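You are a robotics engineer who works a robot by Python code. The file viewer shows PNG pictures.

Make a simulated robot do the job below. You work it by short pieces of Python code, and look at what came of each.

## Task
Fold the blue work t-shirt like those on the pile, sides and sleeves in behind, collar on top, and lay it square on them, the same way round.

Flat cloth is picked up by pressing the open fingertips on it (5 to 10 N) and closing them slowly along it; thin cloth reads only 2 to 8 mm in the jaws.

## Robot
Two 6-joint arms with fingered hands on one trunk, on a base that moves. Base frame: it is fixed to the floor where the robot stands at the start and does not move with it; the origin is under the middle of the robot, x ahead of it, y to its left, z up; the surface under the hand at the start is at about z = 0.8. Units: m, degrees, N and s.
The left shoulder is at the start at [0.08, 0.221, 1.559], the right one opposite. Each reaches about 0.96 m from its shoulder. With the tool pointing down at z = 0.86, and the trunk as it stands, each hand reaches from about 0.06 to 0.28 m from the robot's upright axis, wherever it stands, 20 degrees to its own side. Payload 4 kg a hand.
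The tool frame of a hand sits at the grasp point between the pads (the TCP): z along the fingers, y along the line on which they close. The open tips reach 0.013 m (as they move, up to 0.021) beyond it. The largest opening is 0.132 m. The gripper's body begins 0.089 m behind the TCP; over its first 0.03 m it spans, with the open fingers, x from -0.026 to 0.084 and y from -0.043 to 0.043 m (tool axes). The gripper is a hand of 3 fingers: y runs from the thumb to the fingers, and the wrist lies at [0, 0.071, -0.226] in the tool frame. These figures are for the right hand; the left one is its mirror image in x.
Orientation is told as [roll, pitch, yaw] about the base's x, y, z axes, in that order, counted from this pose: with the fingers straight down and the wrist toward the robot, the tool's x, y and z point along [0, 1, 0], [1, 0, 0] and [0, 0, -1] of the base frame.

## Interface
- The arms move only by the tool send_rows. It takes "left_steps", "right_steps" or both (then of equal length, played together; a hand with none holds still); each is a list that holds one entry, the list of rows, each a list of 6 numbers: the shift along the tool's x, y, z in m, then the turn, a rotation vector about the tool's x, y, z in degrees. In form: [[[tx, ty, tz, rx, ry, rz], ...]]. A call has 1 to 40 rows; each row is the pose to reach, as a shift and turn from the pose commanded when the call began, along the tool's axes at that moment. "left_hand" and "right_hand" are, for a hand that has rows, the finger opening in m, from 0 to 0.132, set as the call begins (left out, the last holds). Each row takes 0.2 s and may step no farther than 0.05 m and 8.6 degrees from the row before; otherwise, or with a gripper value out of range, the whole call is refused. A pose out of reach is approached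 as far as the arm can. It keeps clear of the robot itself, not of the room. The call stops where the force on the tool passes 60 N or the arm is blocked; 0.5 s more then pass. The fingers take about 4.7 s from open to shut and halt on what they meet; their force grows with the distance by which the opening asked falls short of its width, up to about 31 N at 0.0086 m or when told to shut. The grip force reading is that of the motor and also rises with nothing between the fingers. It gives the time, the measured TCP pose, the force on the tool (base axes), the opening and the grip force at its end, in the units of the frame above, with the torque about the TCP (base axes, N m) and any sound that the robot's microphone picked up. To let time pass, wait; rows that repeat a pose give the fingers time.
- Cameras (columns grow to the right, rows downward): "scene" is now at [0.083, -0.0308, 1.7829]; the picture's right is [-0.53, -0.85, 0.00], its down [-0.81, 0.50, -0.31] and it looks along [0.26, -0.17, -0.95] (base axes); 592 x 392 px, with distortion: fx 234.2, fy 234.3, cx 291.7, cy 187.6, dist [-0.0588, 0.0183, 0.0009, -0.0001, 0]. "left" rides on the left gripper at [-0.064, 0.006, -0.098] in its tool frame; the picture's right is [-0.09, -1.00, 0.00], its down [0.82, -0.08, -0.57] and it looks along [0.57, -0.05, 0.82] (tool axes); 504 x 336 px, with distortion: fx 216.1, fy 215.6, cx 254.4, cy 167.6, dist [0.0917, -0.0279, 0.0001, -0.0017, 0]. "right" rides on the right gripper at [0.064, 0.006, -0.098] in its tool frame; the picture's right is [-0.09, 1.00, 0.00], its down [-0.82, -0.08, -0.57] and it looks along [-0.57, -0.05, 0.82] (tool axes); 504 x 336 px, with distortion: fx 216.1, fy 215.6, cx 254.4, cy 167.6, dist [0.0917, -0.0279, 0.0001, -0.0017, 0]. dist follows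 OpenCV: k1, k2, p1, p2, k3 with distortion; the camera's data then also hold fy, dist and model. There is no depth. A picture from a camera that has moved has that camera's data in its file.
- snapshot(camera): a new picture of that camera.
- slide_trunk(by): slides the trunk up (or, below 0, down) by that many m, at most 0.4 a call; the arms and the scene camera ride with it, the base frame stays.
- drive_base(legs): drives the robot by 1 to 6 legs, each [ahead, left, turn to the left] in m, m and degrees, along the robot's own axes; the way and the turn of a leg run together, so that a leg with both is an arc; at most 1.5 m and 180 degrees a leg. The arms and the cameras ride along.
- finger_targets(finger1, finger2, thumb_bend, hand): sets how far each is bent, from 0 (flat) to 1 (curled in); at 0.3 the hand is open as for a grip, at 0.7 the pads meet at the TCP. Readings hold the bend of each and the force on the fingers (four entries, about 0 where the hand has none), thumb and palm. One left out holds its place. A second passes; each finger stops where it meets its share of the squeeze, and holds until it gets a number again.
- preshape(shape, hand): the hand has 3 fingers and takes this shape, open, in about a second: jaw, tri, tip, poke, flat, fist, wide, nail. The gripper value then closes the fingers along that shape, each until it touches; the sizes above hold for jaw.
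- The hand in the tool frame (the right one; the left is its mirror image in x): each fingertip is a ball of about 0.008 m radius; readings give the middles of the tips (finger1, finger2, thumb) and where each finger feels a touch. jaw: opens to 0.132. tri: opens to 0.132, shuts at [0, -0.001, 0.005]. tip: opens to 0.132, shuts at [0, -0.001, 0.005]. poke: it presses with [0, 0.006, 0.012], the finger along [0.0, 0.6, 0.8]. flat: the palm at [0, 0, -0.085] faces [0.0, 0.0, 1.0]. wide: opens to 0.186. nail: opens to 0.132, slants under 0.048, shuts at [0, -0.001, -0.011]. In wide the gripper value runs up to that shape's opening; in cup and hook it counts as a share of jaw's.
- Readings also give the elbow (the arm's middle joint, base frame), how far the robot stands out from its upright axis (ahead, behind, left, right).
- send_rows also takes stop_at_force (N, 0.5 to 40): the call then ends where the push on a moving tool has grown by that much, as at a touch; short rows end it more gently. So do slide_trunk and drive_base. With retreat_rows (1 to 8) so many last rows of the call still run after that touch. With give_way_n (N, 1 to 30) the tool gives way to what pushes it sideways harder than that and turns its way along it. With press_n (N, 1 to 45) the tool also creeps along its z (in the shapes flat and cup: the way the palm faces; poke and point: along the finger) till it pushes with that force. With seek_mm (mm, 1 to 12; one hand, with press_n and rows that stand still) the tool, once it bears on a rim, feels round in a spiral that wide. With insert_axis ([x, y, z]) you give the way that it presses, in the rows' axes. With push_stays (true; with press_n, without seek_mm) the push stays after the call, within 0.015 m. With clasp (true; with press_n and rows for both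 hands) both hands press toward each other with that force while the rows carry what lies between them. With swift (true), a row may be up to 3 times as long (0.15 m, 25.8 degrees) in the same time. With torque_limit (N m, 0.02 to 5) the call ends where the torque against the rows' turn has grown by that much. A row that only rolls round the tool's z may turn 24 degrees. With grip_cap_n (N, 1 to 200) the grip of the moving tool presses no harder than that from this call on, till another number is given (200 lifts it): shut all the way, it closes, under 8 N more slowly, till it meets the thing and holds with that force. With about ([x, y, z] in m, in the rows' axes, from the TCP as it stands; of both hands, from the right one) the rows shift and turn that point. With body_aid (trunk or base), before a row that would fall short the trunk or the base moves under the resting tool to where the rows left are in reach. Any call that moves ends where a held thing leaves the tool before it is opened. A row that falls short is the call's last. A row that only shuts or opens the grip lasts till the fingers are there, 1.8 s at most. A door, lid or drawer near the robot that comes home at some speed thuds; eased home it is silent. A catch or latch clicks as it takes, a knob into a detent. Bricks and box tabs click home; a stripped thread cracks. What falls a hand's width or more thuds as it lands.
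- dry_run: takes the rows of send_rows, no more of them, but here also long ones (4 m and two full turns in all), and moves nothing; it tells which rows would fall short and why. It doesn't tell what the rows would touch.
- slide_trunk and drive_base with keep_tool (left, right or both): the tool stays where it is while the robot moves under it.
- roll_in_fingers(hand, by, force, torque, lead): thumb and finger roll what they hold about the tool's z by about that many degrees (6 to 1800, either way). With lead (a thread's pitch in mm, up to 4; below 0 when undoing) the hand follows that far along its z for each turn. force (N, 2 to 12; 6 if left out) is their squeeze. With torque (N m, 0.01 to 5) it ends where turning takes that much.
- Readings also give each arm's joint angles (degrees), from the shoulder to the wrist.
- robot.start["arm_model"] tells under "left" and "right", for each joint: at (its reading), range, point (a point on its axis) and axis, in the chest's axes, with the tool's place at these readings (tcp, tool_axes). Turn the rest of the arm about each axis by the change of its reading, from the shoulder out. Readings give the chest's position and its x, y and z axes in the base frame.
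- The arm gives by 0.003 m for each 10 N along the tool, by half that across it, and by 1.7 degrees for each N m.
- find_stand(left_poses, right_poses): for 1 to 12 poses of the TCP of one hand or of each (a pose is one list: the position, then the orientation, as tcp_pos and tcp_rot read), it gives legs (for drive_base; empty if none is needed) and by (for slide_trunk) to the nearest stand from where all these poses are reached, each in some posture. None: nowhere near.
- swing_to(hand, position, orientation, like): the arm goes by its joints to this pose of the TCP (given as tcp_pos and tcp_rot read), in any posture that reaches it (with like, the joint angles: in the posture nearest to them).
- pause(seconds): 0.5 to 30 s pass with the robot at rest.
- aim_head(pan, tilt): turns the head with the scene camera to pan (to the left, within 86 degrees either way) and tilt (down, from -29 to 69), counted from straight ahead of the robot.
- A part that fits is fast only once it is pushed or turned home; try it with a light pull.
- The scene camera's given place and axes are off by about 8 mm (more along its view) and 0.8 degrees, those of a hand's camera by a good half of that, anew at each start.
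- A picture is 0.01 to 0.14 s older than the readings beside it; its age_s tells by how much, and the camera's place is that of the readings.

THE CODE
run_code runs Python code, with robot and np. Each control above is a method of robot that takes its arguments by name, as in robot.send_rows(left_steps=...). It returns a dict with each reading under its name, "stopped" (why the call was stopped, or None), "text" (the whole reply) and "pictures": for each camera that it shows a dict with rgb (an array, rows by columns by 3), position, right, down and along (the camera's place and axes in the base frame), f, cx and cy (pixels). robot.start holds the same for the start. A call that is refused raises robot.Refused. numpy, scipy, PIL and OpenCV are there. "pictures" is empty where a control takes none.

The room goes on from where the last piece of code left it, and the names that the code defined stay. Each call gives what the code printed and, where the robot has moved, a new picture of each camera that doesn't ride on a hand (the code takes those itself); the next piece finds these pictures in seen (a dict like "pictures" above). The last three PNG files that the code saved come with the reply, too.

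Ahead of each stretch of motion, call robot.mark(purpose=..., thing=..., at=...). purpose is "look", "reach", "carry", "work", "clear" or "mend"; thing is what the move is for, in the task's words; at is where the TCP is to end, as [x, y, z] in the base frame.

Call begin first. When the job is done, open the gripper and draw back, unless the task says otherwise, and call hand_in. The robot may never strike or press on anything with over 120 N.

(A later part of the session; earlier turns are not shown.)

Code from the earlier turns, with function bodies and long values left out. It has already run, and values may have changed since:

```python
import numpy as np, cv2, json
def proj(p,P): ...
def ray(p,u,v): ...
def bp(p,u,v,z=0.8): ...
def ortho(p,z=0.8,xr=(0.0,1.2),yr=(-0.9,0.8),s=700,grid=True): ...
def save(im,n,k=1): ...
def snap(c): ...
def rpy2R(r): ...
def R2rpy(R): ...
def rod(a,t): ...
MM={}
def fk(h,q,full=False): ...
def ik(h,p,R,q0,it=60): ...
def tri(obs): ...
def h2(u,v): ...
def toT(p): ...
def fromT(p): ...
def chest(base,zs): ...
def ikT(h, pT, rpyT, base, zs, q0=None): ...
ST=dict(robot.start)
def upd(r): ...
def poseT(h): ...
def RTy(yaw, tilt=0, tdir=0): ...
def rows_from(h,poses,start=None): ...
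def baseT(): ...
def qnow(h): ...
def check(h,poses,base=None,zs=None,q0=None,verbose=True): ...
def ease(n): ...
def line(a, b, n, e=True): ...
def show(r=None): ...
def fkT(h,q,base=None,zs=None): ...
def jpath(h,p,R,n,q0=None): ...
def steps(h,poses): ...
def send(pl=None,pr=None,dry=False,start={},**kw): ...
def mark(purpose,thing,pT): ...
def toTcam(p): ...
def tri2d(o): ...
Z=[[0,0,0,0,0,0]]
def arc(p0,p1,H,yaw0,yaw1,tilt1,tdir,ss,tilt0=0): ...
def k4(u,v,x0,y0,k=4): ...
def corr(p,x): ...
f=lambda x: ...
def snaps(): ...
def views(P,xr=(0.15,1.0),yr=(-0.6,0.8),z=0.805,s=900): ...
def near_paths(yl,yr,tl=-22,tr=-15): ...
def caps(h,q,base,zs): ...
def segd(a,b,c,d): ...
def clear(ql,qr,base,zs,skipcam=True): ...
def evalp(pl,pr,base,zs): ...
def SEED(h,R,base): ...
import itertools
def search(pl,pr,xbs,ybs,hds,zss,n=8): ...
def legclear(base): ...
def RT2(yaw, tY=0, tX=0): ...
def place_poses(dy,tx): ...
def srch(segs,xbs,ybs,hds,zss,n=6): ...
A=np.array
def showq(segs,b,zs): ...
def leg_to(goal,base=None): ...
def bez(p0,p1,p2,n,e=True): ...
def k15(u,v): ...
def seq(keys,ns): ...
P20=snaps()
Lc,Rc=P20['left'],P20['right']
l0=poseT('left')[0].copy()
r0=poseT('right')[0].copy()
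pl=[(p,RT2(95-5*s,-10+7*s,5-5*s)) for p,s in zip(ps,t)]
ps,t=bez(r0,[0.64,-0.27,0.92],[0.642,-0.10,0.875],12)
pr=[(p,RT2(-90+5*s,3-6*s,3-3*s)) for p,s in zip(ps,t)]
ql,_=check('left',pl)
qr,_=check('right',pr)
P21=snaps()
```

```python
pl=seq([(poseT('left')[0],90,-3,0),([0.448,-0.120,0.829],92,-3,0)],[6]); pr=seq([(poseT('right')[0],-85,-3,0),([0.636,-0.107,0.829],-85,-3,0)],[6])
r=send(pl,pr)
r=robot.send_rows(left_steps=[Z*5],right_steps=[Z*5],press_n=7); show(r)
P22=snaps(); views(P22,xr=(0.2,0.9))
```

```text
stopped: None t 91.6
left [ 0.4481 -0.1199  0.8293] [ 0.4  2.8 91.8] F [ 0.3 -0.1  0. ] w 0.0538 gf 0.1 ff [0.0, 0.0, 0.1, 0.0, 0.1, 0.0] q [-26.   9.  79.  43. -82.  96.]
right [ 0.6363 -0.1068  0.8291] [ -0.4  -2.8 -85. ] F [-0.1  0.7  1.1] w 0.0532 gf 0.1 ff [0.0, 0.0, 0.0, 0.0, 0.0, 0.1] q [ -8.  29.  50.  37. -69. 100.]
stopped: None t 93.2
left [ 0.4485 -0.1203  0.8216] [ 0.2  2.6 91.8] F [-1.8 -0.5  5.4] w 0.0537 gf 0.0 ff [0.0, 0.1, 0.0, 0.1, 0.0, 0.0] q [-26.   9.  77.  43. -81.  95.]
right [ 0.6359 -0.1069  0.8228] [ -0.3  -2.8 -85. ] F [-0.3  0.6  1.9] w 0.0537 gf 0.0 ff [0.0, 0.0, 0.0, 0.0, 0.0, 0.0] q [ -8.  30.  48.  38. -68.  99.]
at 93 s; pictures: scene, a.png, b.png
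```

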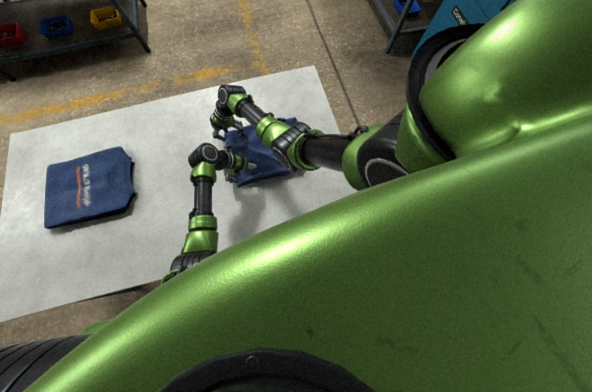

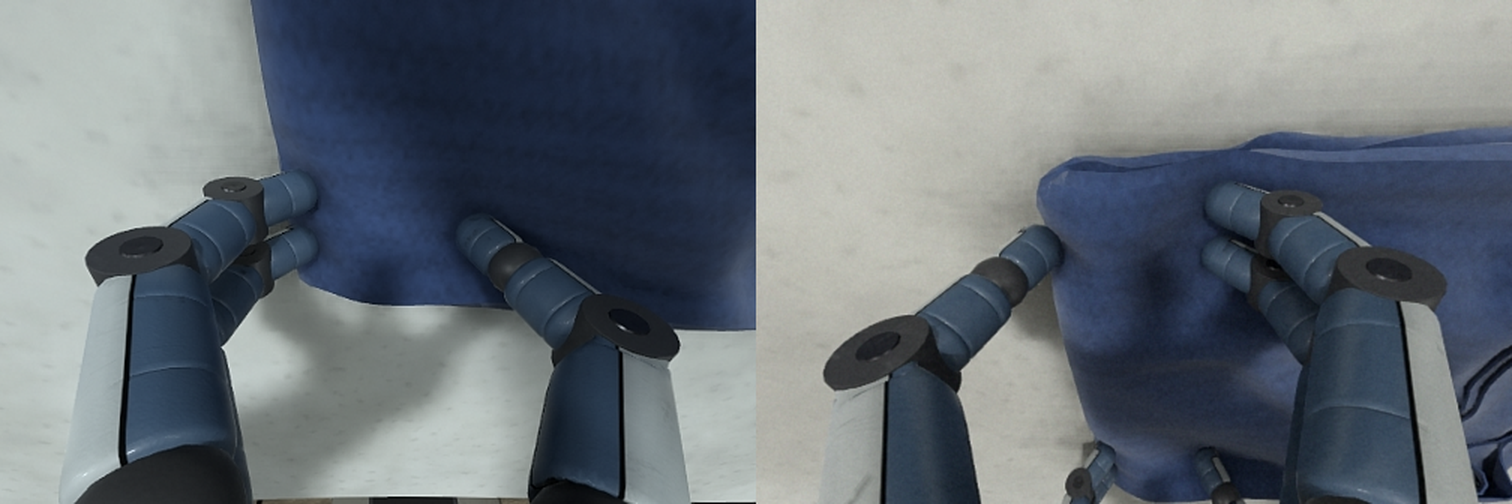

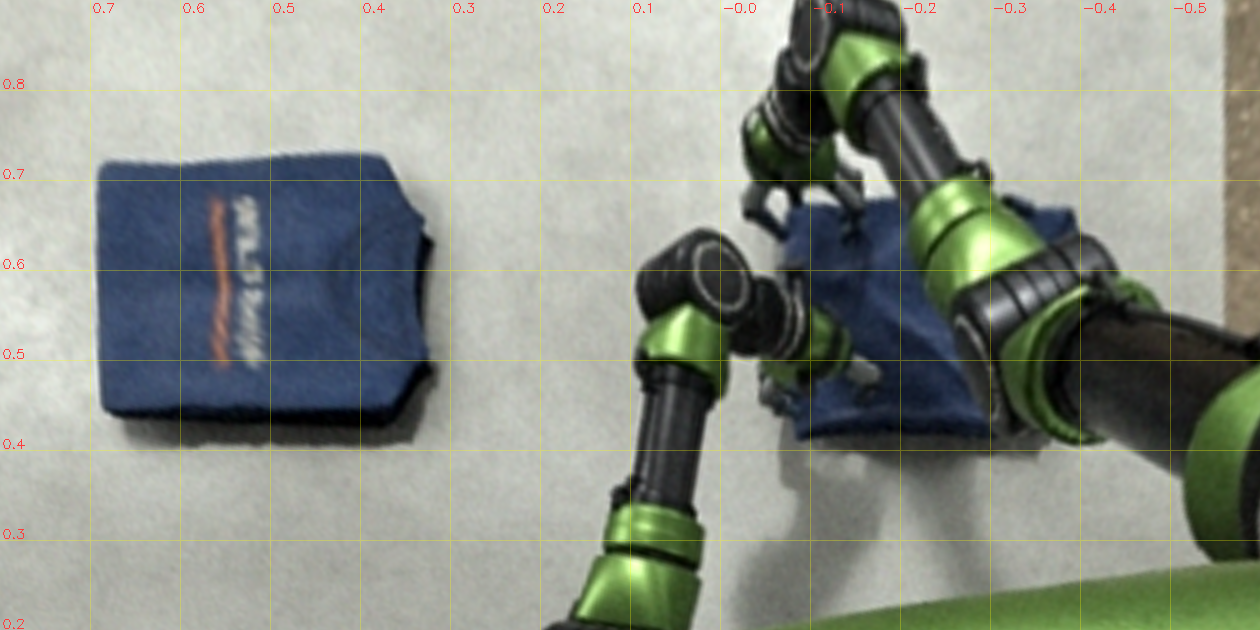

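```python
mark('work','pinch the fold of the blue work t-shirt',[0.638,-0.131,0.821])
r=robot.send_rows(left_steps=[Z*3],right_steps=[Z*3],press_n=7); show(r)
sh=[min(0.0028*(i+1),0.024) for i in range(12)]
r=robot.send_rows(left_steps=[[[0,-s,0,0,0,0] for s in sh]],right_steps=[[[0,s,0,0,0,0] for s in sh]],left_hand=0,right_hand=0,press_n=7); show(r)
print(ST['left_fingertips'],ST['right_fingertips'])
P23=snaps(); views(P23,xr=(0.2,0.9))
```

```text
stopped: None t 94.5
left [ 0.4488 -0.1205  0.8215] [ 0.2  2.6 91.9] F [-1.9 -0.8  7.4] w 0.0538 gf 0.0 ff [0.0, 0.1, 0.1, 0.0, 0.0, 0.0] q [-26.   9.  77.  42. -80.  95.]
right [ 0.6359 -0.1069  0.8202] [ -0.3  -3.  -85. ] F [0.4 0.6 4.3] w 0.0543 gf 0.0 ff [0.1, 0.1, 0.0, 0.1, 0.0, 0.0] q [ -8.  30.  47.  38. -68.  99.]
stopped: None t 97.5
left [ 0.4495 -0.1438  0.8216] [ 0.1  2.8 92. ] F [1.4 1.2 5.1] w 0.0133 gf 31.0 ff [0.0, 0.0, 0.0, 0.0, 0.0, 0.0] q [-29.  10.  76.  43. -78.  97.]
right [ 0.6381 -0.1318  0.8208] [ -0.4  -3.  -85. ] F [-0.8 -0.4  7.1] w 0.0126 gf 31.2 ff [0.1, 0.0, 0.1, 0.0, 0.0, 0.0] q [ -5.  28.  50.  38. -70.  98.]
[[-0.0117, 0.0104, 0.004], [0.0124, 0.0086, 0.0054], [0.0002, -0.0152, 0.002]] [[0.0122, 0.0096, 0.0036], [-0.0115, 0.0105, 0.0054], [-0.0002, -0.0161, 0.0031]]
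at 98 s; pictures: scene, a.png, b.png
```

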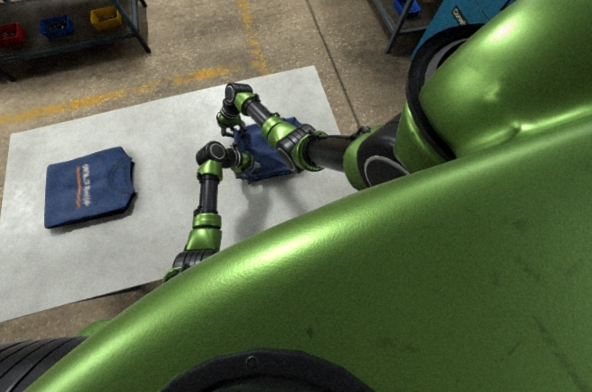

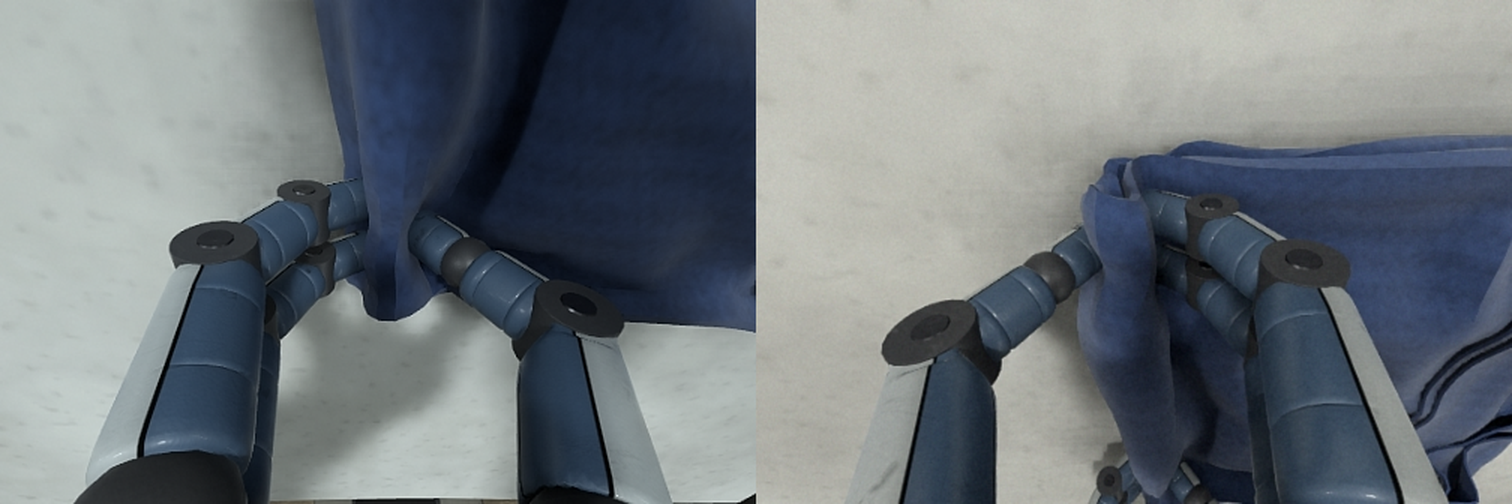

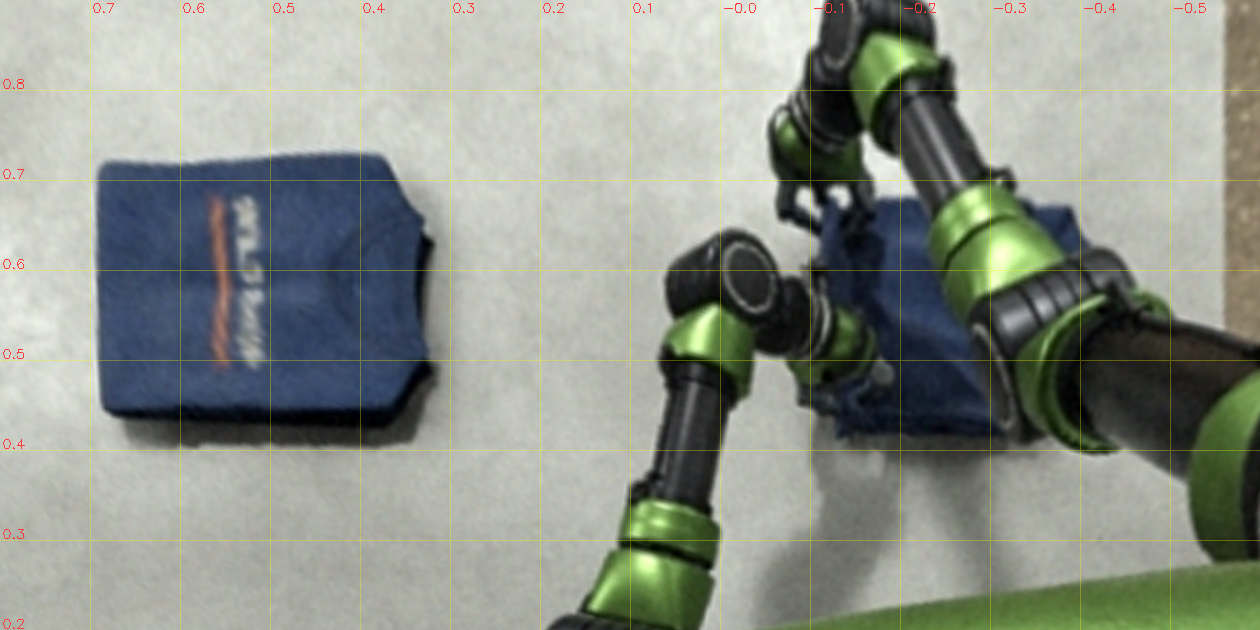

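```python
PICK={h:poseT(h) for h in['left','right']}
mid0=(PICK['left'][0]+PICK['right'][0])/2; offL=PICK['left'][0]-mid0; offR=PICK['right'][0]-mid0
def pair(mid,rot,tl,tr,dr=0,dl=0):
    # rot: turn of the pair since the pick; tl,tr: lean of the fingers toward the side that was +Y at the pick
    Rz=rod(A([0,0,1.]),np.radians(rot)); mid=A(mid,float)
    return (mid+Rz@offL,Rz@RT2(92+dl,tl)),(mid+Rz@offR,Rz@RT2(-85+dr,tr))
def pairseq(keys,ns,e=False):
    L_,R_=[],[]
    for a,b,n in zip(keys,keys[1:],ns):
        for s in (ease(n) if e else np.arange(1,n+1)/n):
            l,r=pair(*[A(x,float)*(1-s)+A(y,float)*s for x,y in zip(a,b)]); L_.append(l);R_.append(r)
    return L_,R_
B3=(0.63,1.15,-95); print(legclear(B3))
b=baseT(); dz=0.09
turn=B3[2]-b[2]; rotA=-180-turn
def toT_from_robot(v,b): 
    c,s=np.cos(np.radians(b[2])),np.sin(np.radians(b[2])); return A([b[0]+c*v[0]-s*v[1],b[1]+s*v[0]+c*v[1],v[2]])
midC=toT_from_robot([0.64,0.0,1.19],b); print(midC,rotA)
k0=(mid0,0,-3,-3,0); k1=([0.546,-0.19,1.04],0,8,0,0)
pl,pr=pairseq([k0,k1],[13],True); ql,_=check('left',pl);qr,_=check('right',pr);print(np.round([clear(a,c,b,1.47) for a,c in zip(ql,qr)],3))
k2=(A(k1[0])+[0,0,dz],0,8,0,0); k3=(midC,rotA,52,20,15)
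pl2,pr2=pairseq([k2,k3],[20],True); ql2,_=check('left',pl2,zs=1.56,q0=ql[-1]);qr2,_=check('right',pr2,zs=1.56,q0=qr[-1]);print(np.round([clear(a,c,b,1.56) for a,c in zip(ql2,qr2)],3))
```

```text
0.051997097940688936
[ 0.61471226 -0.01128424  1.19      ] -66.8
left maxerr 0.0001 min [ -41.   10.   77.   30. -104.   98.] max [-30.  19. 102.  42. -79. 126.] end [ -41.   19.  102.   30. -104.  126.] maxstep 3.0
right maxerr 0.0002 min [  -4.   23.   54.   37. -103.   98.] max [  2.  27.  91.  40. -72. 115.] end [   2.   25.   91.   40. -103.  115.] maxstep 4.3
[0.069 0.069 0.069 0.069 0.069 0.06  0.051 0.041 0.033 0.027 0.021 0.018
 0.016]
left maxerr 0.0773 min [ -40.   16.  102.   -4. -115.   23.] max [ -18.   22.  111.   30. -106.  124.] end [ -18.   16.  111.   -4. -115.   23.] maxstep 7.4
right maxerr 0.0002 min [ -12.   17.   92.    8. -102.  117.] max [  2.  25. 108.  41. -66. 165.] end [-12.  17. 108.   8. -66. 165.] maxstep 3.3
[0.021 0.028 0.037 0.046 0.054 0.06  0.056 0.051 0.047 0.045 0.045 0.047
 0.05  0.054 0.06  0.065 0.071 0.076 0.08  0.083]
at 98 s; pictures: none, as the robot has not moved
```

```python
def margins(qs,h): return np.minimum(qs-MM[h]['rg'][:,0],MM[h]['rg'][:,1]-qs).min()
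res=[]
k1=([0.55,-0.16,1.03],0,6,0,0)
pl,pr=pairseq([k0,k1],[13],True); ql,_=check('left',pl);qr,_=check('right',pr);print(np.round([clear(a,c,b,1.47) for a,c in zip(ql,qr)],3))
dz=0.11; zs=1.58
for xr_,tl,tlm,rm,trr in itertools.product([0.66,0.72],[55,65],[30,42],[0.3,0.45],[30]):
    midC=toT_from_robot([xr_,0.0,1.18],b); k2=(A(k1[0])+[0,0,dz],0,6,0,0)
    km=((k2[0]+midC)/2+[0,0,0.01],rotA*rm,tlm,trr/2,7); k3=(midC,rotA,tl,trr,15)
    pl2,pr2=pairseq([k2,km,k3],[8,8]); ql2,e1=check('left',pl2,zs=zs,q0=ql[-1],verbose=False);qr2,e2=check('right',pr2,zs=zs,q0=qr[-1],verbose=False)
    print(xr_,tl,tlm,rm,round(e1.max(),3),round(e2.max(),3),round(margins(ql2,'left')),round(margins(qr2,'right')),round(min(clear(a,c,b,zs) for a,c in zip(ql2,qr2)),3),np.round(ql2[-1]),np.round(qr2[-1]))
```

```text
left maxerr 0.0001 min [ -36.   10.   77.   33. -104.   98.] max [-30.  17. 103.  42. -79. 123.] end [ -36.   17.  103.   33. -104.  123.] maxstep 2.9
right maxerr 0.0001 min [  -4.   24.   53.   37. -100.   98.] max [ -1.  27.  87.  39. -72. 116.] end [  -1.   26.   87.   39. -100.  116.] maxstep 3.9
[0.069 0.069 0.069 0.069 0.069 0.067 0.06  0.053 0.047 0.041 0.037 0.034
 0.032]
0.66 55 30 0.3 0.047 0.0 0 11 0.04 [ -18.   14.  106.   -5. -106.   22.] [-12.  12. 105.   9. -48. 161.]
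0.66 55 30 0.45 0.058 0.0 0 11 0.043 [ -18.   14.  106.   -5. -106.   22.] [-12.  12. 105.   9. -48. 161.]
0.66 55 42 0.3 0.027 0.0 0 11 0.036 [ -18.   14.  106.   -5. -106.   22.] [-12.  12. 105.   9. -48. 161.]
0.66 55 42 0.45 0.035 0.0 0 11 0.04 [ -18.   14.  106.   -5. -106.   22.] [-12.  12. 105.   9. -48. 161.]
0.66 65 30 0.3 0.044 0.0 0 11 0.04 [-20.   9. 108.  -9. -94.  23.] [-12.  12. 105.   9. -48. 161.]
0.66 65 30 0.45 0.058 0.0 0 11 0.043 [-20.   9. 108.  -9. -94.  23.] [-12.  12. 105.   9. -48. 161.]
0.66 65 42 0.3 0.027 0.0 0 11 0.036 [-20.   9. 108.  -9. -94.  23.] [-12.  12. 105.   9. -48. 161.]
0.66 65 42 0.45 0.035 0.0 0 11 0.04 [-20.   9. 108.  -9. -94.  23.] [-12.  12. 105.   9. -48. 161.]
0.72 55 30 0.3 0.034 0.0 0 13 0.04 [ -16.   22.   94.   -4. -102.   21.] [-10.  20.  93.  11. -45. 159.]
0.72 55 30 0.45 0.047 0.0 0 13 0.043 [ -16.   22.   94.   -4. -102.   21.] [-10.  20.  93.  11. -45. 159.]
0.72 55 42 0.3 0.017 0.0 0 13 0.037 [ -16.   22.   94.   -4. -102.   21.] [-10.  20.  93.  11. -45. 159.]
0.72 55 42 0.45 0.027 0.0 0 13 0.04 [ -16.   22.   94.   -4. -102.   21.] [-10.  20.  93.  11. -45. 159.]
0.72 65 30 0.3 0.031 0.0 0 13 0.04 [-17.  17.  97.  -8. -91.  22.] [-10.  20.  93.  11. -45. 159.]
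0.72 65 30 0.45 0.047 0.0 0 13 0.043 [-17.  17.  97.  -8. -91.  22.] [-10.  20.  93.  11. -45. 159.]
0.72 65 42 0.3 0.017 0.0 0 13 0.037 [-17.  17.  97.  -8. -91.  22.] [-10.  20.  93.  11. -45. 159.]
0.72 65 42 0.45 0.027 0.0 0 13 0.04 [-17.  17.  97.  -8. -91.  22.] [-10.  20.  93.  11. -45. 159.]
at 98 s; pictures: none, as the robot has not moved
```

```python
def pair(mid,rot,tl,tr,dr=0,dl=0,xl=0):
    Rz=rod(A([0,0,1.]),np.radians(rot)); mid=A(mid,float)
    return (mid+Rz@offL,Rz@RT2(92+dl,tl,xl)),(mid+Rz@offR,Rz@RT2(-85+dr,tr))
k0=(mid0,0,-3,-3,0,0,0)
for X1,Xm,xl,tlm,Y1 in itertools.product([0.56,0.60],[0.66,0.70],[0,12],[30,45],[-0.16]):
    k1=([X1,Y1,1.03],0,6,0,0,0,0)
    pl,pr=pairseq([k0,k1],[6],True); ql,e3=check('left',pl,verbose=False);qr,e4=check('right',pr,verbose=False)
    midC=toT_from_robot([0.72,0.0,1.18],b); k2=(A(k1[0])+[0,0,dz],0,6,0,0,0,0)
    km=([Xm,-0.09,1.165],rotA*0.4,tlm,15,7,0,xl); k3=(midC,rotA,55,30,15,0,0)
    pl2,pr2=pairseq([k2,km,k3],[8,8]); ql2,e1=check('left',pl2,zs=zs,q0=ql[-1],verbose=False);qr2,e2=check('right',pr2,zs=zs,q0=qr[-1],verbose=False)
    print(X1,Xm,xl,tlm,round(max(e1.max(),e3.max()),3),round(max(e2.max(),e4.max()),3),round(margins(ql2,'left')),round(margins(qr2,'right')),round(qr2[:,2].min()),round(min(clear(a,c,b,zs) for a,c in zip(ql2,qr2)),3))
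```

```text
0.56 0.66 0 30 0.016 0.0 0 13 76 0.041
0.56 0.66 0 45 0.0 0.0 0 13 76 0.037
0.56 0.66 12 30 0.0 0.0 2 13 76 0.041
0.56 0.66 12 45 0.0 0.0 4 13 76 0.037
0.56 0.7 0 30 0.0 0.0 0 13 64 0.041
0.56 0.7 0 45 0.0 0.0 2 13 64 0.037
0.56 0.7 12 30 0.0 0.0 4 13 64 0.041
0.56 0.7 12 45 0.0 0.0 5 13 64 0.036
0.6 0.66 0 30 0.016 0.0 0 13 74 0.041
0.6 0.66 0 45 0.0 0.0 1 13 74 0.037
0.6 0.66 12 30 0.0 0.0 2 13 74 0.04
0.6 0.66 12 45 0.0 0.0 5 13 74 0.036
0.6 0.7 0 30 0.0 0.0 0 13 64 0.041
0.6 0.7 0 45 0.0 0.0 4 13 64 0.037
0.6 0.7 12 30 0.0 0.0 4 13 64 0.041
0.6 0.7 12 45 0.0 0.0 7 13 64 0.037
at 98 s; pictures: none, as the robot has not moved
```

```python
k1=([0.565,-0.17,1.035],0,7,0,0,0,2)
pl,pr=pairseq([k0,k1],[14],True); ql,_=check('left',pl);qr,_=check('right',pr);print(np.round([clear(a,c,b,1.47) for a,c in zip(ql,qr)],3))
mark('carry','folded blue work t-shirt to the pile',[0.471,0.602,0.865])
r=send(pl,pr)
P24=snaps()
if min(ST['left_gripper_width'],ST['right_gripper_width'])>0.007:
    r=robot.slide_trunk(by=0.11); show(r); print(ST['chest position'])
P25=snaps()
save(np.vstack([np.hstack([P24['left']['rgb'],P24['right']['rgb']]),np.hstack([P25['left']['rgb'],P25['right']['rgb']])]),'a.png',1.5)
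save(P25['scene']['rgb'][30:230,140:360],'b.png',5)
```

```text
left maxerr 0.0002 min [ -37.   10.   77.   31. -103.   98.] max [-30.  19. 101.  42. -79. 122.] end [ -37.   19.  101.   31. -103.  122.] maxstep 2.6
right maxerr 0.0002 min [  -4.   25.   53.   37. -100.   98.] max [  1.  28.  85.  40. -72. 115.] end [   1.   28.   85.   40. -100.  115.] maxstep 3.4
[0.07  0.07  0.07  0.07  0.071 0.069 0.062 0.053 0.046 0.039 0.034 0.029
 0.026 0.024]
stopped: None t 101.6
left [ 0.4707 -0.1763  1.0327] [-1.8 -7.  91.8] F [ 0.7  0.5 -1.4] w 0.0128 gf 30.9 ff [0.1, 0.0, 0.1, 0.0, 0.0, 0.0] q [ -37.   19.  101.   31. -103.  122.]
right [ 0.6592 -0.1637  1.0323] [  0.2  -0.3 -84.8] F [-1.   0.3 -0.5] w 0.0126 gf 31.7 ff [0.0, 0.1, 0.0, 0.0, 0.0, 0.0] q [  -0.   28.   86.   39. -100.  115.]
stopped: None t 103.7
left [ 0.4708 -0.1767  1.142 ] [-2.1 -6.9 91.8] F [ 0.1  0.6 -2. ] w 0.0128 gf 31.2 ff [0.0, 0.0, 0.1, 0.0, 0.0, 0.1] q [ -37.   19.  102.   31. -103.  122.]
right [ 0.6586 -0.1634  1.1413] [  0.2  -0.3 -84.8] F [-0.7  0.4 -0.3] w 0.0126 gf 31.2 ff [0.1, 0.0, 0.0, 0.1, 0.0, 0.0] q [  -0.   28.   86.   39. -100.  115.]
[-0.063, -0.2047, 1.58]
at 104 s; pictures: scene, a.png, b.png
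```

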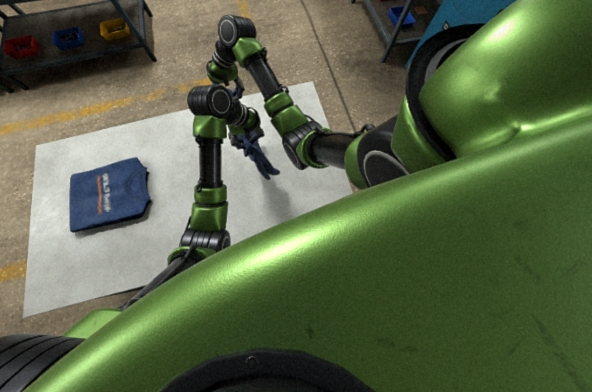

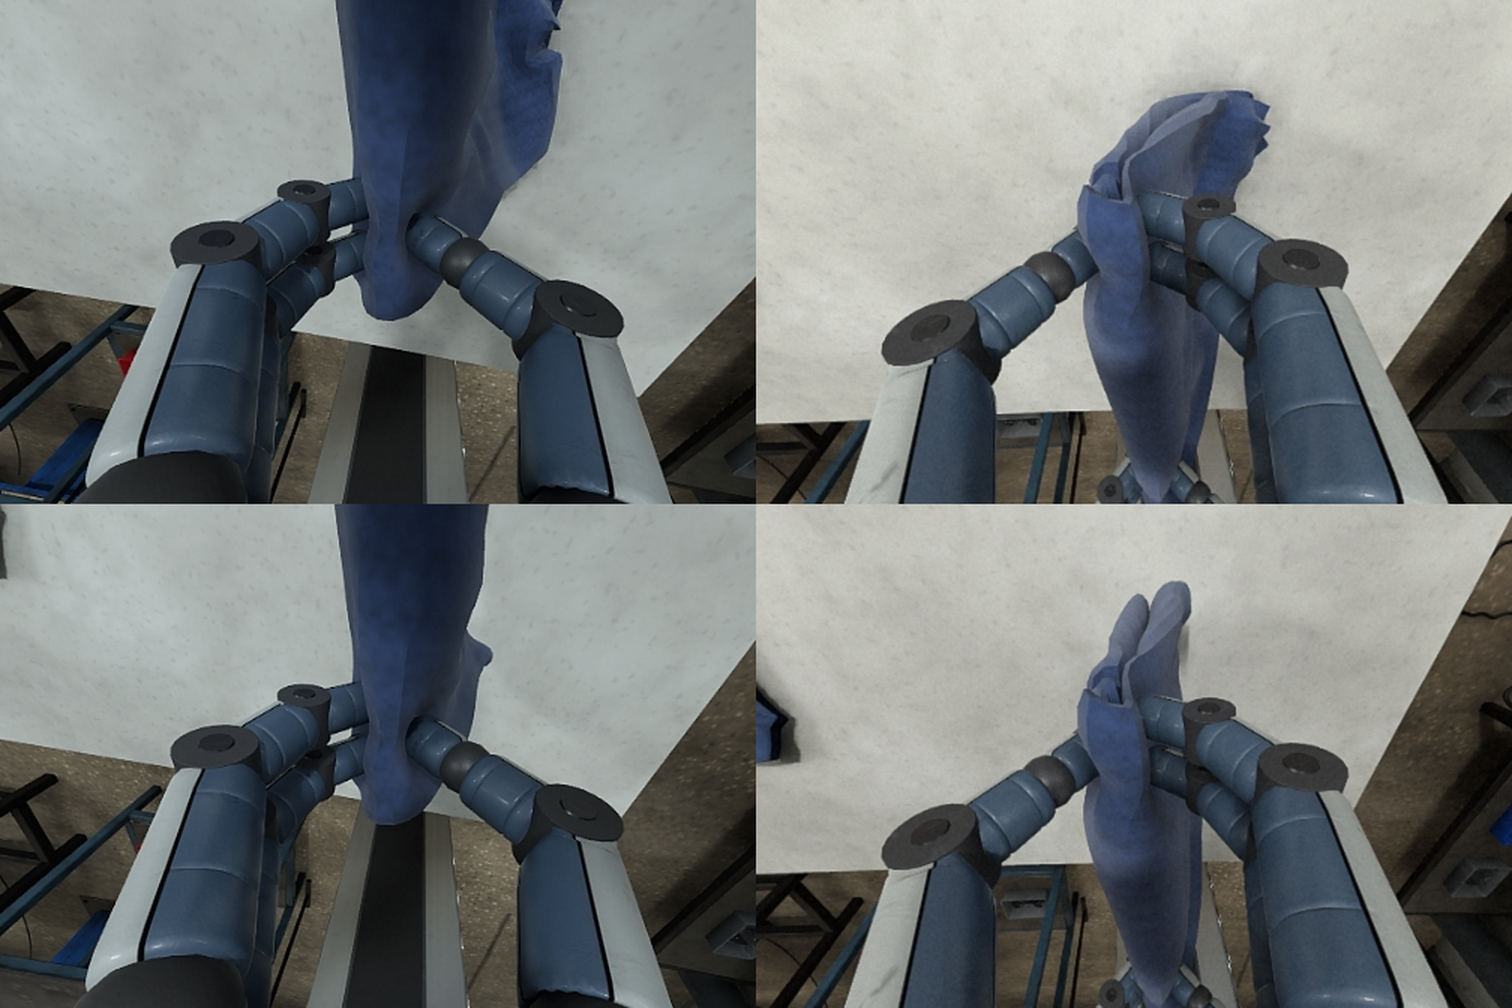

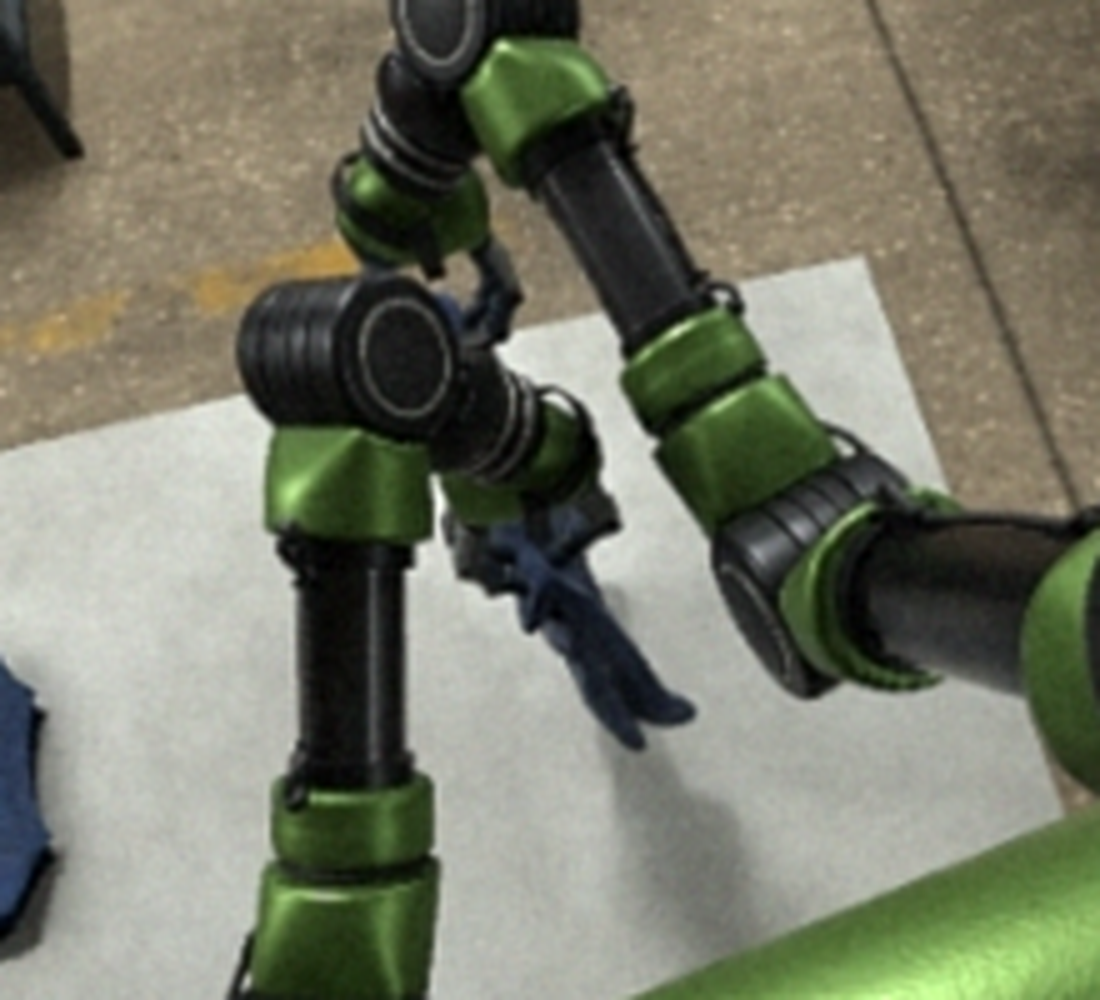

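```python
midn=(poseT('left')[0]+poseT('right')[0])/2
k2=(midn,0,7,0,0,0,2); km=([0.70,-0.09,1.165],rotA*0.4,42,15,7,0,10); midC=toT_from_robot([0.72,0.0,1.18],b); k3=(midC,rotA,55,32,14,0,0)
from scipy.interpolate import PchipInterpolator
def pairspline(keys,ts,n):
    V=A([np.r_[k[0],k[1:]] for k in keys],float); f=PchipInterpolator(ts,V); L_,R_=[],[]
    for v in f(ease(n)):
        l,r=pair(v[:3],*v[3:]); L_.append(l);R_.append(r)
    return L_,R_
pl,pr=pairspline([k2,km,k3],[0,0.5,1],22)
ql,_=check('left',pl);qr,_=check('right',pr);print(np.round([clear(a,c,b,1.58) for a,c in zip(ql,qr)],3),steps('left',pl),steps('right',pr))
d=robot.dry_run(left_steps=[rows_from('left',pl)],right_steps=[rows_from('right',pr)]); print(d['text'])
if 'every row is in reach' in d['text']:
    r=send(pl,pr)
P26=snaps()
save(np.hstack([P26['left']['rgb'],P26['right']['rgb']]),'a.png',1.5)
save(P26['scene']['rgb'][0:200,100:340],'b.png',5)
```

```text
left maxerr 0.0002 min [ -38.   20.   84.   -4. -105.   21.] max [ -16.   30.   99.   29. -102.  120.] end [ -16.   22.   94.   -4. -102.   21.] maxstep 5.9
right maxerr 0.0000 min [-11.  19.  60.  10. -99. 112.] max [  4.  42.  93.  46. -42. 160.] end [-11.  19.  93.  10. -42. 160.] maxstep 5.1
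[0.025 0.026 0.028 0.032 0.038 0.045 0.053 0.062 0.069 0.078 0.09  0.095
 0.095 0.093 0.092 0.09  0.087 0.085 0.082 0.08  0.078 0.076] (np.float64(0.020566381587963208), np.float64(4.635817357086874)) (np.float64(0.01668343223048956), np.float64(3.8846359141199036))
every row is in reach
left fingertips at the last pose, as now bent (base frame): [[0.653, -0.135, 1.188], [0.65, -0.111, 1.185], [0.635, -0.125, 1.169]]
right fingertips at the last pose, as now bent (base frame): [[0.667, -0.327, 1.175], [0.658, -0.305, 1.169], [0.681, -0.307, 1.186]]
stopped: None t 110.0
left [0.6459 0.0989 1.1812] [ -2.8 -55.1  27.1] F [-0.9 -3.6  1.7] w 0.0123 gf 31.2 ff [0.1, 0.0, 0.1, 0.0, 0.1, 0.1] q [ -15.   22.   96.   -4. -103.   21.]
right [ 0.7333 -0.0708  1.1802] [  11.3   30.1 -134.8] F [-0.1  1.  -0.7] w 0.0124 gf 30.9 ff [0.0, 0.0, 0.0, 0.0, 0.0, 0.0] q [-11.  19.  94.  10. -43. 160.]
at 111 s; pictures: scene, a.png, b.png
```

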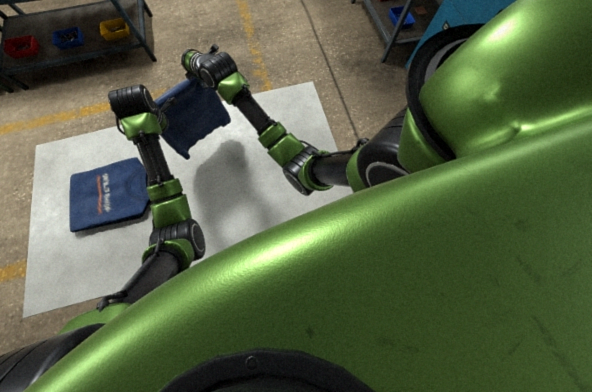

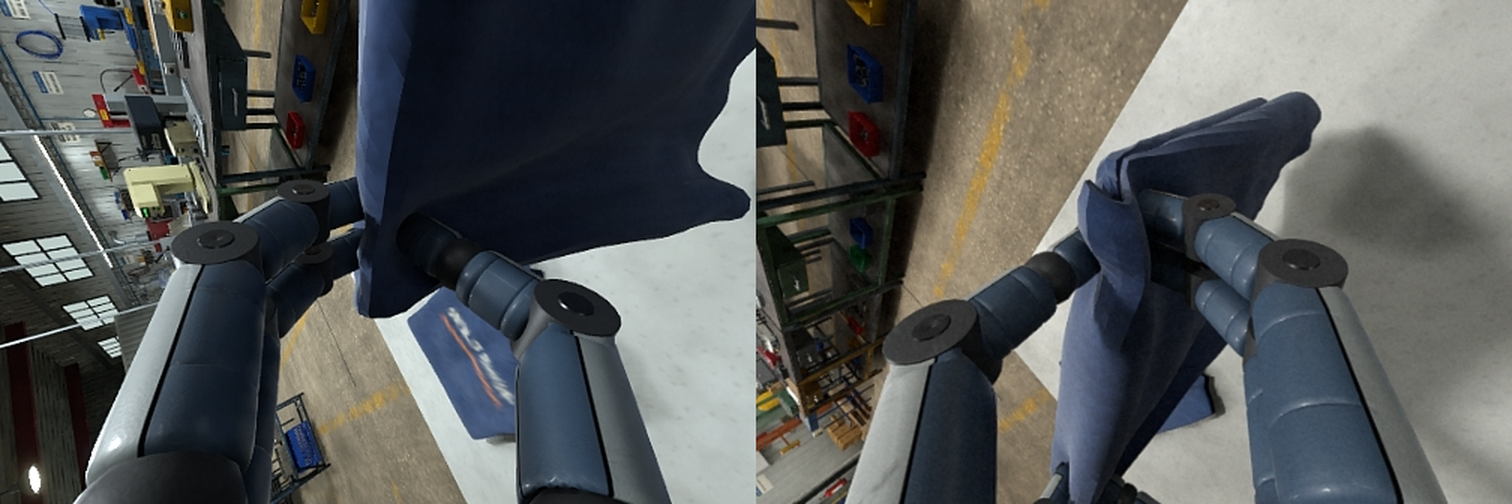

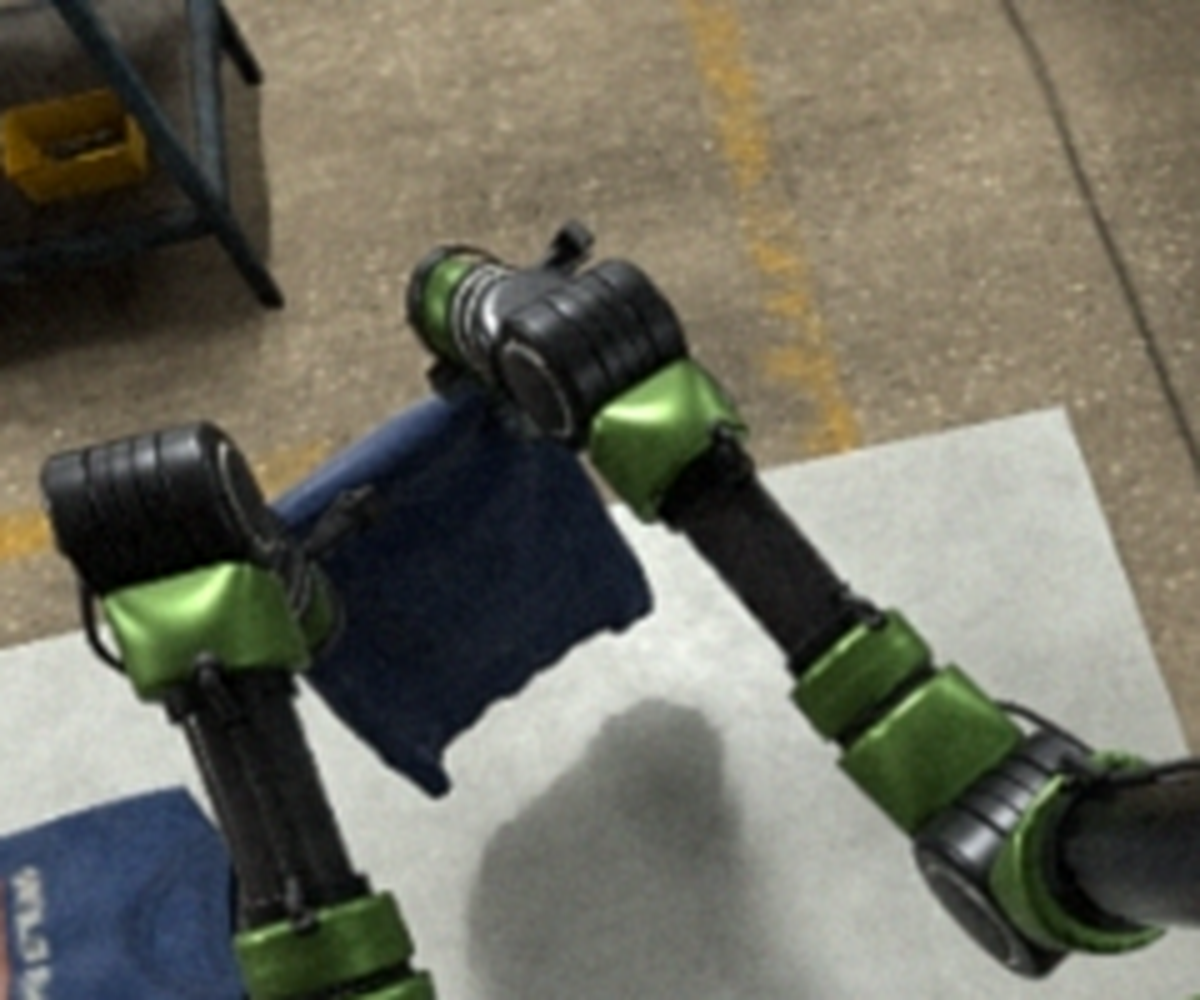

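```python
for n,(p,u,v) in dict(stand=(P25['left'],48,778-504),stand2=(P25['left'],75,848-504),shelf=(P25['left'],158,790-504),cart=(P26['left'],328,465),cart2=(P26['left'],300,395)).items():
    print(n,np.round(bp(p,*k15(u,v),0.0),2))
way=[(-0.2,0.4,-5),(-0.22,0.88,-32),(0.16,1.27,-72),(0.63,1.15,-95)]
legs=[];bb=baseT();trace=[]
for w in way:
    lg=leg_to(w,bb); legs.append(lg)
    x,y,hd=bb
    for i in range(40):
        a=np.radians(hd+lg[2]/80); x+=(np.cos(a)*lg[0]-np.sin(a)*lg[1])/40; y+=(np.sin(a)*lg[0]+np.cos(a)*lg[1])/40; hd+=lg[2]/40; trace.append((x,y,hd))
    bb=w
print(np.round(legs,3))
for tr_ in trace[::8]+[trace[-1]]:
    print(np.round(tr_,2),'leg %.2f'%legclear(tr_),'shirt at',np.round(toT_from_robot([0.72,0,0],tr_)[:2],2))
save(np.hstack([ortho(P25['left'],z=0,xr=(-2.2,0.8),yr=(-1,2.5),s=220),ortho(P26['left'],z=0,xr=(-0.5,2.5),yr=(0,3.5),s=220)]),'a.png')
```

```text
stand [-0.75  1.56  0.  ]
stand2 [-1.3   1.62  0.  ]
shelf [-0.71  0.99  0.  ]
cart [0.1  6.01 0.  ]
cart2 [1.22 6.15 0.  ]
[[ -0.136   0.635 -23.2  ]
 [ -0.173   0.453 -27.   ]
 [ -0.075   0.551 -40.   ]
 [  0.174   0.456 -23.   ]]
[-0.   -0.2  17.62] leg 0.09 shirt at [0.68 0.02]
[-0.06 -0.08 12.98] leg 0.21 shirt at [0.64 0.08]
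[-0.11  0.04  8.34] leg 0.32 shirt at [0.6  0.14]
[-0.15  0.16  3.7 ] leg 0.42 shirt at [0.57 0.21]
[-0.18  0.29 -0.94] leg 0.32 shirt at [0.54 0.28]
[-0.2   0.41 -5.68] leg 0.23 shirt at [0.51 0.34]
[ -0.22   0.51 -11.08] leg 0.17 shirt at [0.48 0.37]
[ -0.24   0.6  -16.48] leg 0.12 shirt at [0.45 0.4 ]
[ -0.24   0.7  -21.88] leg 0.08 shirt at [0.43 0.43]
[ -0.23   0.8  -27.28] leg 0.06 shirt at [0.41 0.47]
[ -0.21   0.89 -33.  ] leg 0.06 shirt at [0.39 0.5 ]
[ -0.16   0.99 -41.  ] leg 0.05 shirt at [0.38 0.52]
[ -0.09   1.08 -49.  ] leg 0.05 shirt at [0.38 0.53]
[-1.00e-02  1.16e+00 -5.70e+01] leg 0.07 shirt at [0.38 0.55]
[  0.08   1.22 -65.  ] leg 0.09 shirt at [0.38 0.57]
[  0.17   1.27 -72.58] leg 0.11 shirt at [0.39 0.58]
[  0.27   1.26 -77.18] leg 0.08 shirt at [0.43 0.56]
[  0.37   1.24 -81.78] leg 0.08 shirt at [0.47 0.53]
[  0.46   1.22 -86.38] leg 0.10 shirt at [0.51 0.5 ]
[  0.55   1.18 -90.98] leg 0.13 shirt at [0.54 0.46]
[  0.63   1.15 -95.  ] leg 0.05 shirt at [0.57 0.43]
at 111 s; pictures: a.png
```

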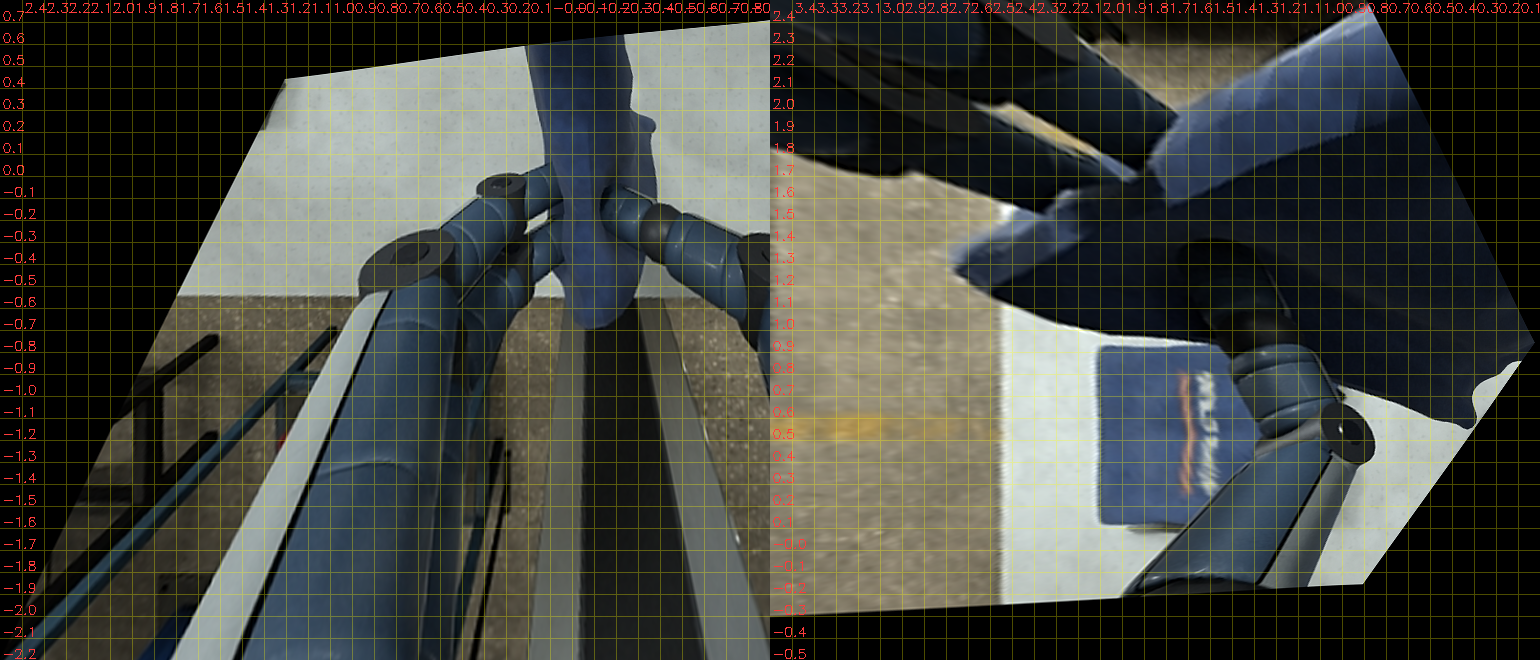

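```python
def plan(way):
    legs=[];bb=baseT();trace=[]
    for w in way:
        lg=leg_to(w,bb); legs.append(lg); x,y,hd=bb
        for i in range(40):
            a=np.radians(hd+lg[2]/80); x+=(np.cos(a)*lg[0]-np.sin(a)*lg[1])/40; y+=(np.sin(a)*lg[0]+np.cos(a)*lg[1])/40; hd+=lg[2]/40; trace.append((x,y,hd))
        bb=w
    return legs,trace
B3=(0.62,1.17,-95)
legs,trace=plan([(-0.21,0.45,0),(-0.235,0.95,-14),(0.12,1.30,-62),B3])
print(np.round(legs,3))
for tr_ in trace[::8]+[trace[-1]]:
    rear=min(toT_from_robot([-0.29,s*0.2,0],tr_)[0] for s in(-1,1))
    print(np.round(tr_,2),'leg %.2f'%legclear(tr_),'rear %.2f'%rear,'shirt at',np.round(toT_from_robot([0.72,0,0],tr_)[:2],2))
# laying path from that stand
def laykeys(x,y0,y1):
    return [([x,y0,1.15],-180,55,32,14,0,0),([x,(y0+y1)/2-0.01,1.0],-180,42,28,13,0,0),([x,y1,0.875],-180,30,22,12,0,0)]
pl,pr=pairspline(laykeys(0.565,0.29,0.596),[0,.5,1],14)
ql,_=check('left',pl,B3,1.58);qr,_=check('right',pr,B3,1.58);print(np.round([clear(a,c,B3,1.58) for a,c in zip(ql,qr)],3))
```

```text
[[ -0.11    0.69  -18.2  ]
 [ -0.086   0.494 -14.   ]
 [  0.066   0.509 -48.   ]
 [  0.23    0.471 -33.   ]]
[-0.   -0.2  17.75] leg 0.09 rear -0.34 shirt at [0.68 0.02]
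[-0.06 -0.07 14.11] leg 0.22 rear -0.39 shirt at [0.64 0.11]
[-0.11  0.06 10.47] leg 0.35 rear -0.43 shirt at [0.6  0.19]
[-0.15  0.19  6.83] leg 0.38 rear -0.47 shirt at [0.56 0.28]
[-0.19  0.33  3.19] leg 0.28 rear -0.49 shirt at [0.53 0.37]
[-0.21  0.46 -0.35] leg 0.19 rear -0.50 shirt at [0.51 0.46]
[-0.23  0.56 -3.15] leg 0.13 rear -0.53 shirt at [0.49 0.52]
[-0.24  0.66 -5.95] leg 0.10 rear -0.54 shirt at [0.48 0.59]
[-0.24  0.76 -8.75] leg 0.10 rear -0.56 shirt at [0.47 0.65]
[ -0.24   0.86 -11.55] leg 0.11 rear -0.56 shirt at [0.47 0.72]
[ -0.23   0.96 -15.2 ] leg 0.12 rear -0.56 shirt at [0.46 0.77]
[ -0.18   1.05 -24.8 ] leg 0.12 rear -0.53 shirt at [0.47 0.75]
[ -0.12   1.13 -34.4 ] leg 0.11 rear -0.47 shirt at [0.47 0.73]
[ -0.05   1.21 -44.  ] leg 0.11 rear -0.39 shirt at [0.47 0.71]
[ 4.00e-02  1.26e+00 -5.36e+01] leg 0.12 rear -0.29 shirt at [0.47 0.68]
[  0.13   1.3  -62.82] leg 0.13 rear -0.18 shirt at [0.46 0.66]
[  0.24   1.3  -69.43] leg 0.11 rear -0.05 shirt at [0.49 0.62]
[  0.34   1.28 -76.03] leg 0.11 rear 0.08 shirt at [0.52 0.58]
[  0.44   1.25 -82.63] leg 0.12 rear 0.21 shirt at [0.53 0.54]
[  0.54   1.21 -89.23] leg 0.15 rear 0.34 shirt at [0.55 0.49]
[  0.62   1.17 -95.  ] leg 0.07 rear 0.45 shirt at [0.56 0.45]
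left maxerr 0.0001 min [-17.  14.  43.  -2. -85.  17.] max [-10.  48.  61.   5. -77.  23.] end [-17.  14.  61.   5. -85.  23.] maxstep 3.2
right maxerr 0.0001 min [-14.   5.  37.  19. -17. 141.] max [-10.  48.  65.  27.  -9. 152.] end [-14.   5.  65.  19.  -9. 152.] maxstep 4.1
[0.076 0.075 0.074 0.073 0.073 0.072 0.071 0.071 0.071 0.07  0.07  0.07
 0.07  0.07 ]
at 111 s; pictures: none, as the robot has not moved
```

```python
r=robot.drive_base(legs=legs); show(r); print(baseT())
r=robot.aim_head(pan=0,tilt=66); upd(r)
P27=snaps()
save(np.hstack([P27['left']['rgb'],P27['right']['rgb']]),'a.png',1.5)
save(P27['scene']['rgb'][0:260,130:450],'b.png',4)
save(ortho(P27['scene'],z=0.835,xr=(0.1,1.0),yr=(0.0,0.95),s=1100),'c.png')
```

```text
stopped: None t 123.0
left [0.6487 0.4601 1.1823] [ -2.7 -55.1 -85.2] F [-3.1  1.6  1.1] w 0.012 gf 31.2 ff [0.1, 0.0, 0.1, 0.0, 0.1, 0.1] q [ -15.   22.   96.   -4. -103.   21.]
right [0.4592 0.4419 1.1814] [ 11.3  30.2 113.3] F [ 1.2 -0.5 -0.2] w 0.0121 gf 31.3 ff [0.1, 0.0, 0.0, 0.0, 0.0, 0.0] q [-11.  19.  94.  10. -43. 160.]
(np.float64(0.6013460992116202), np.float64(1.1706531164110776), -94.19999999999999)
at 125 s; pictures: scene, a.png, b.png, c.png
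```

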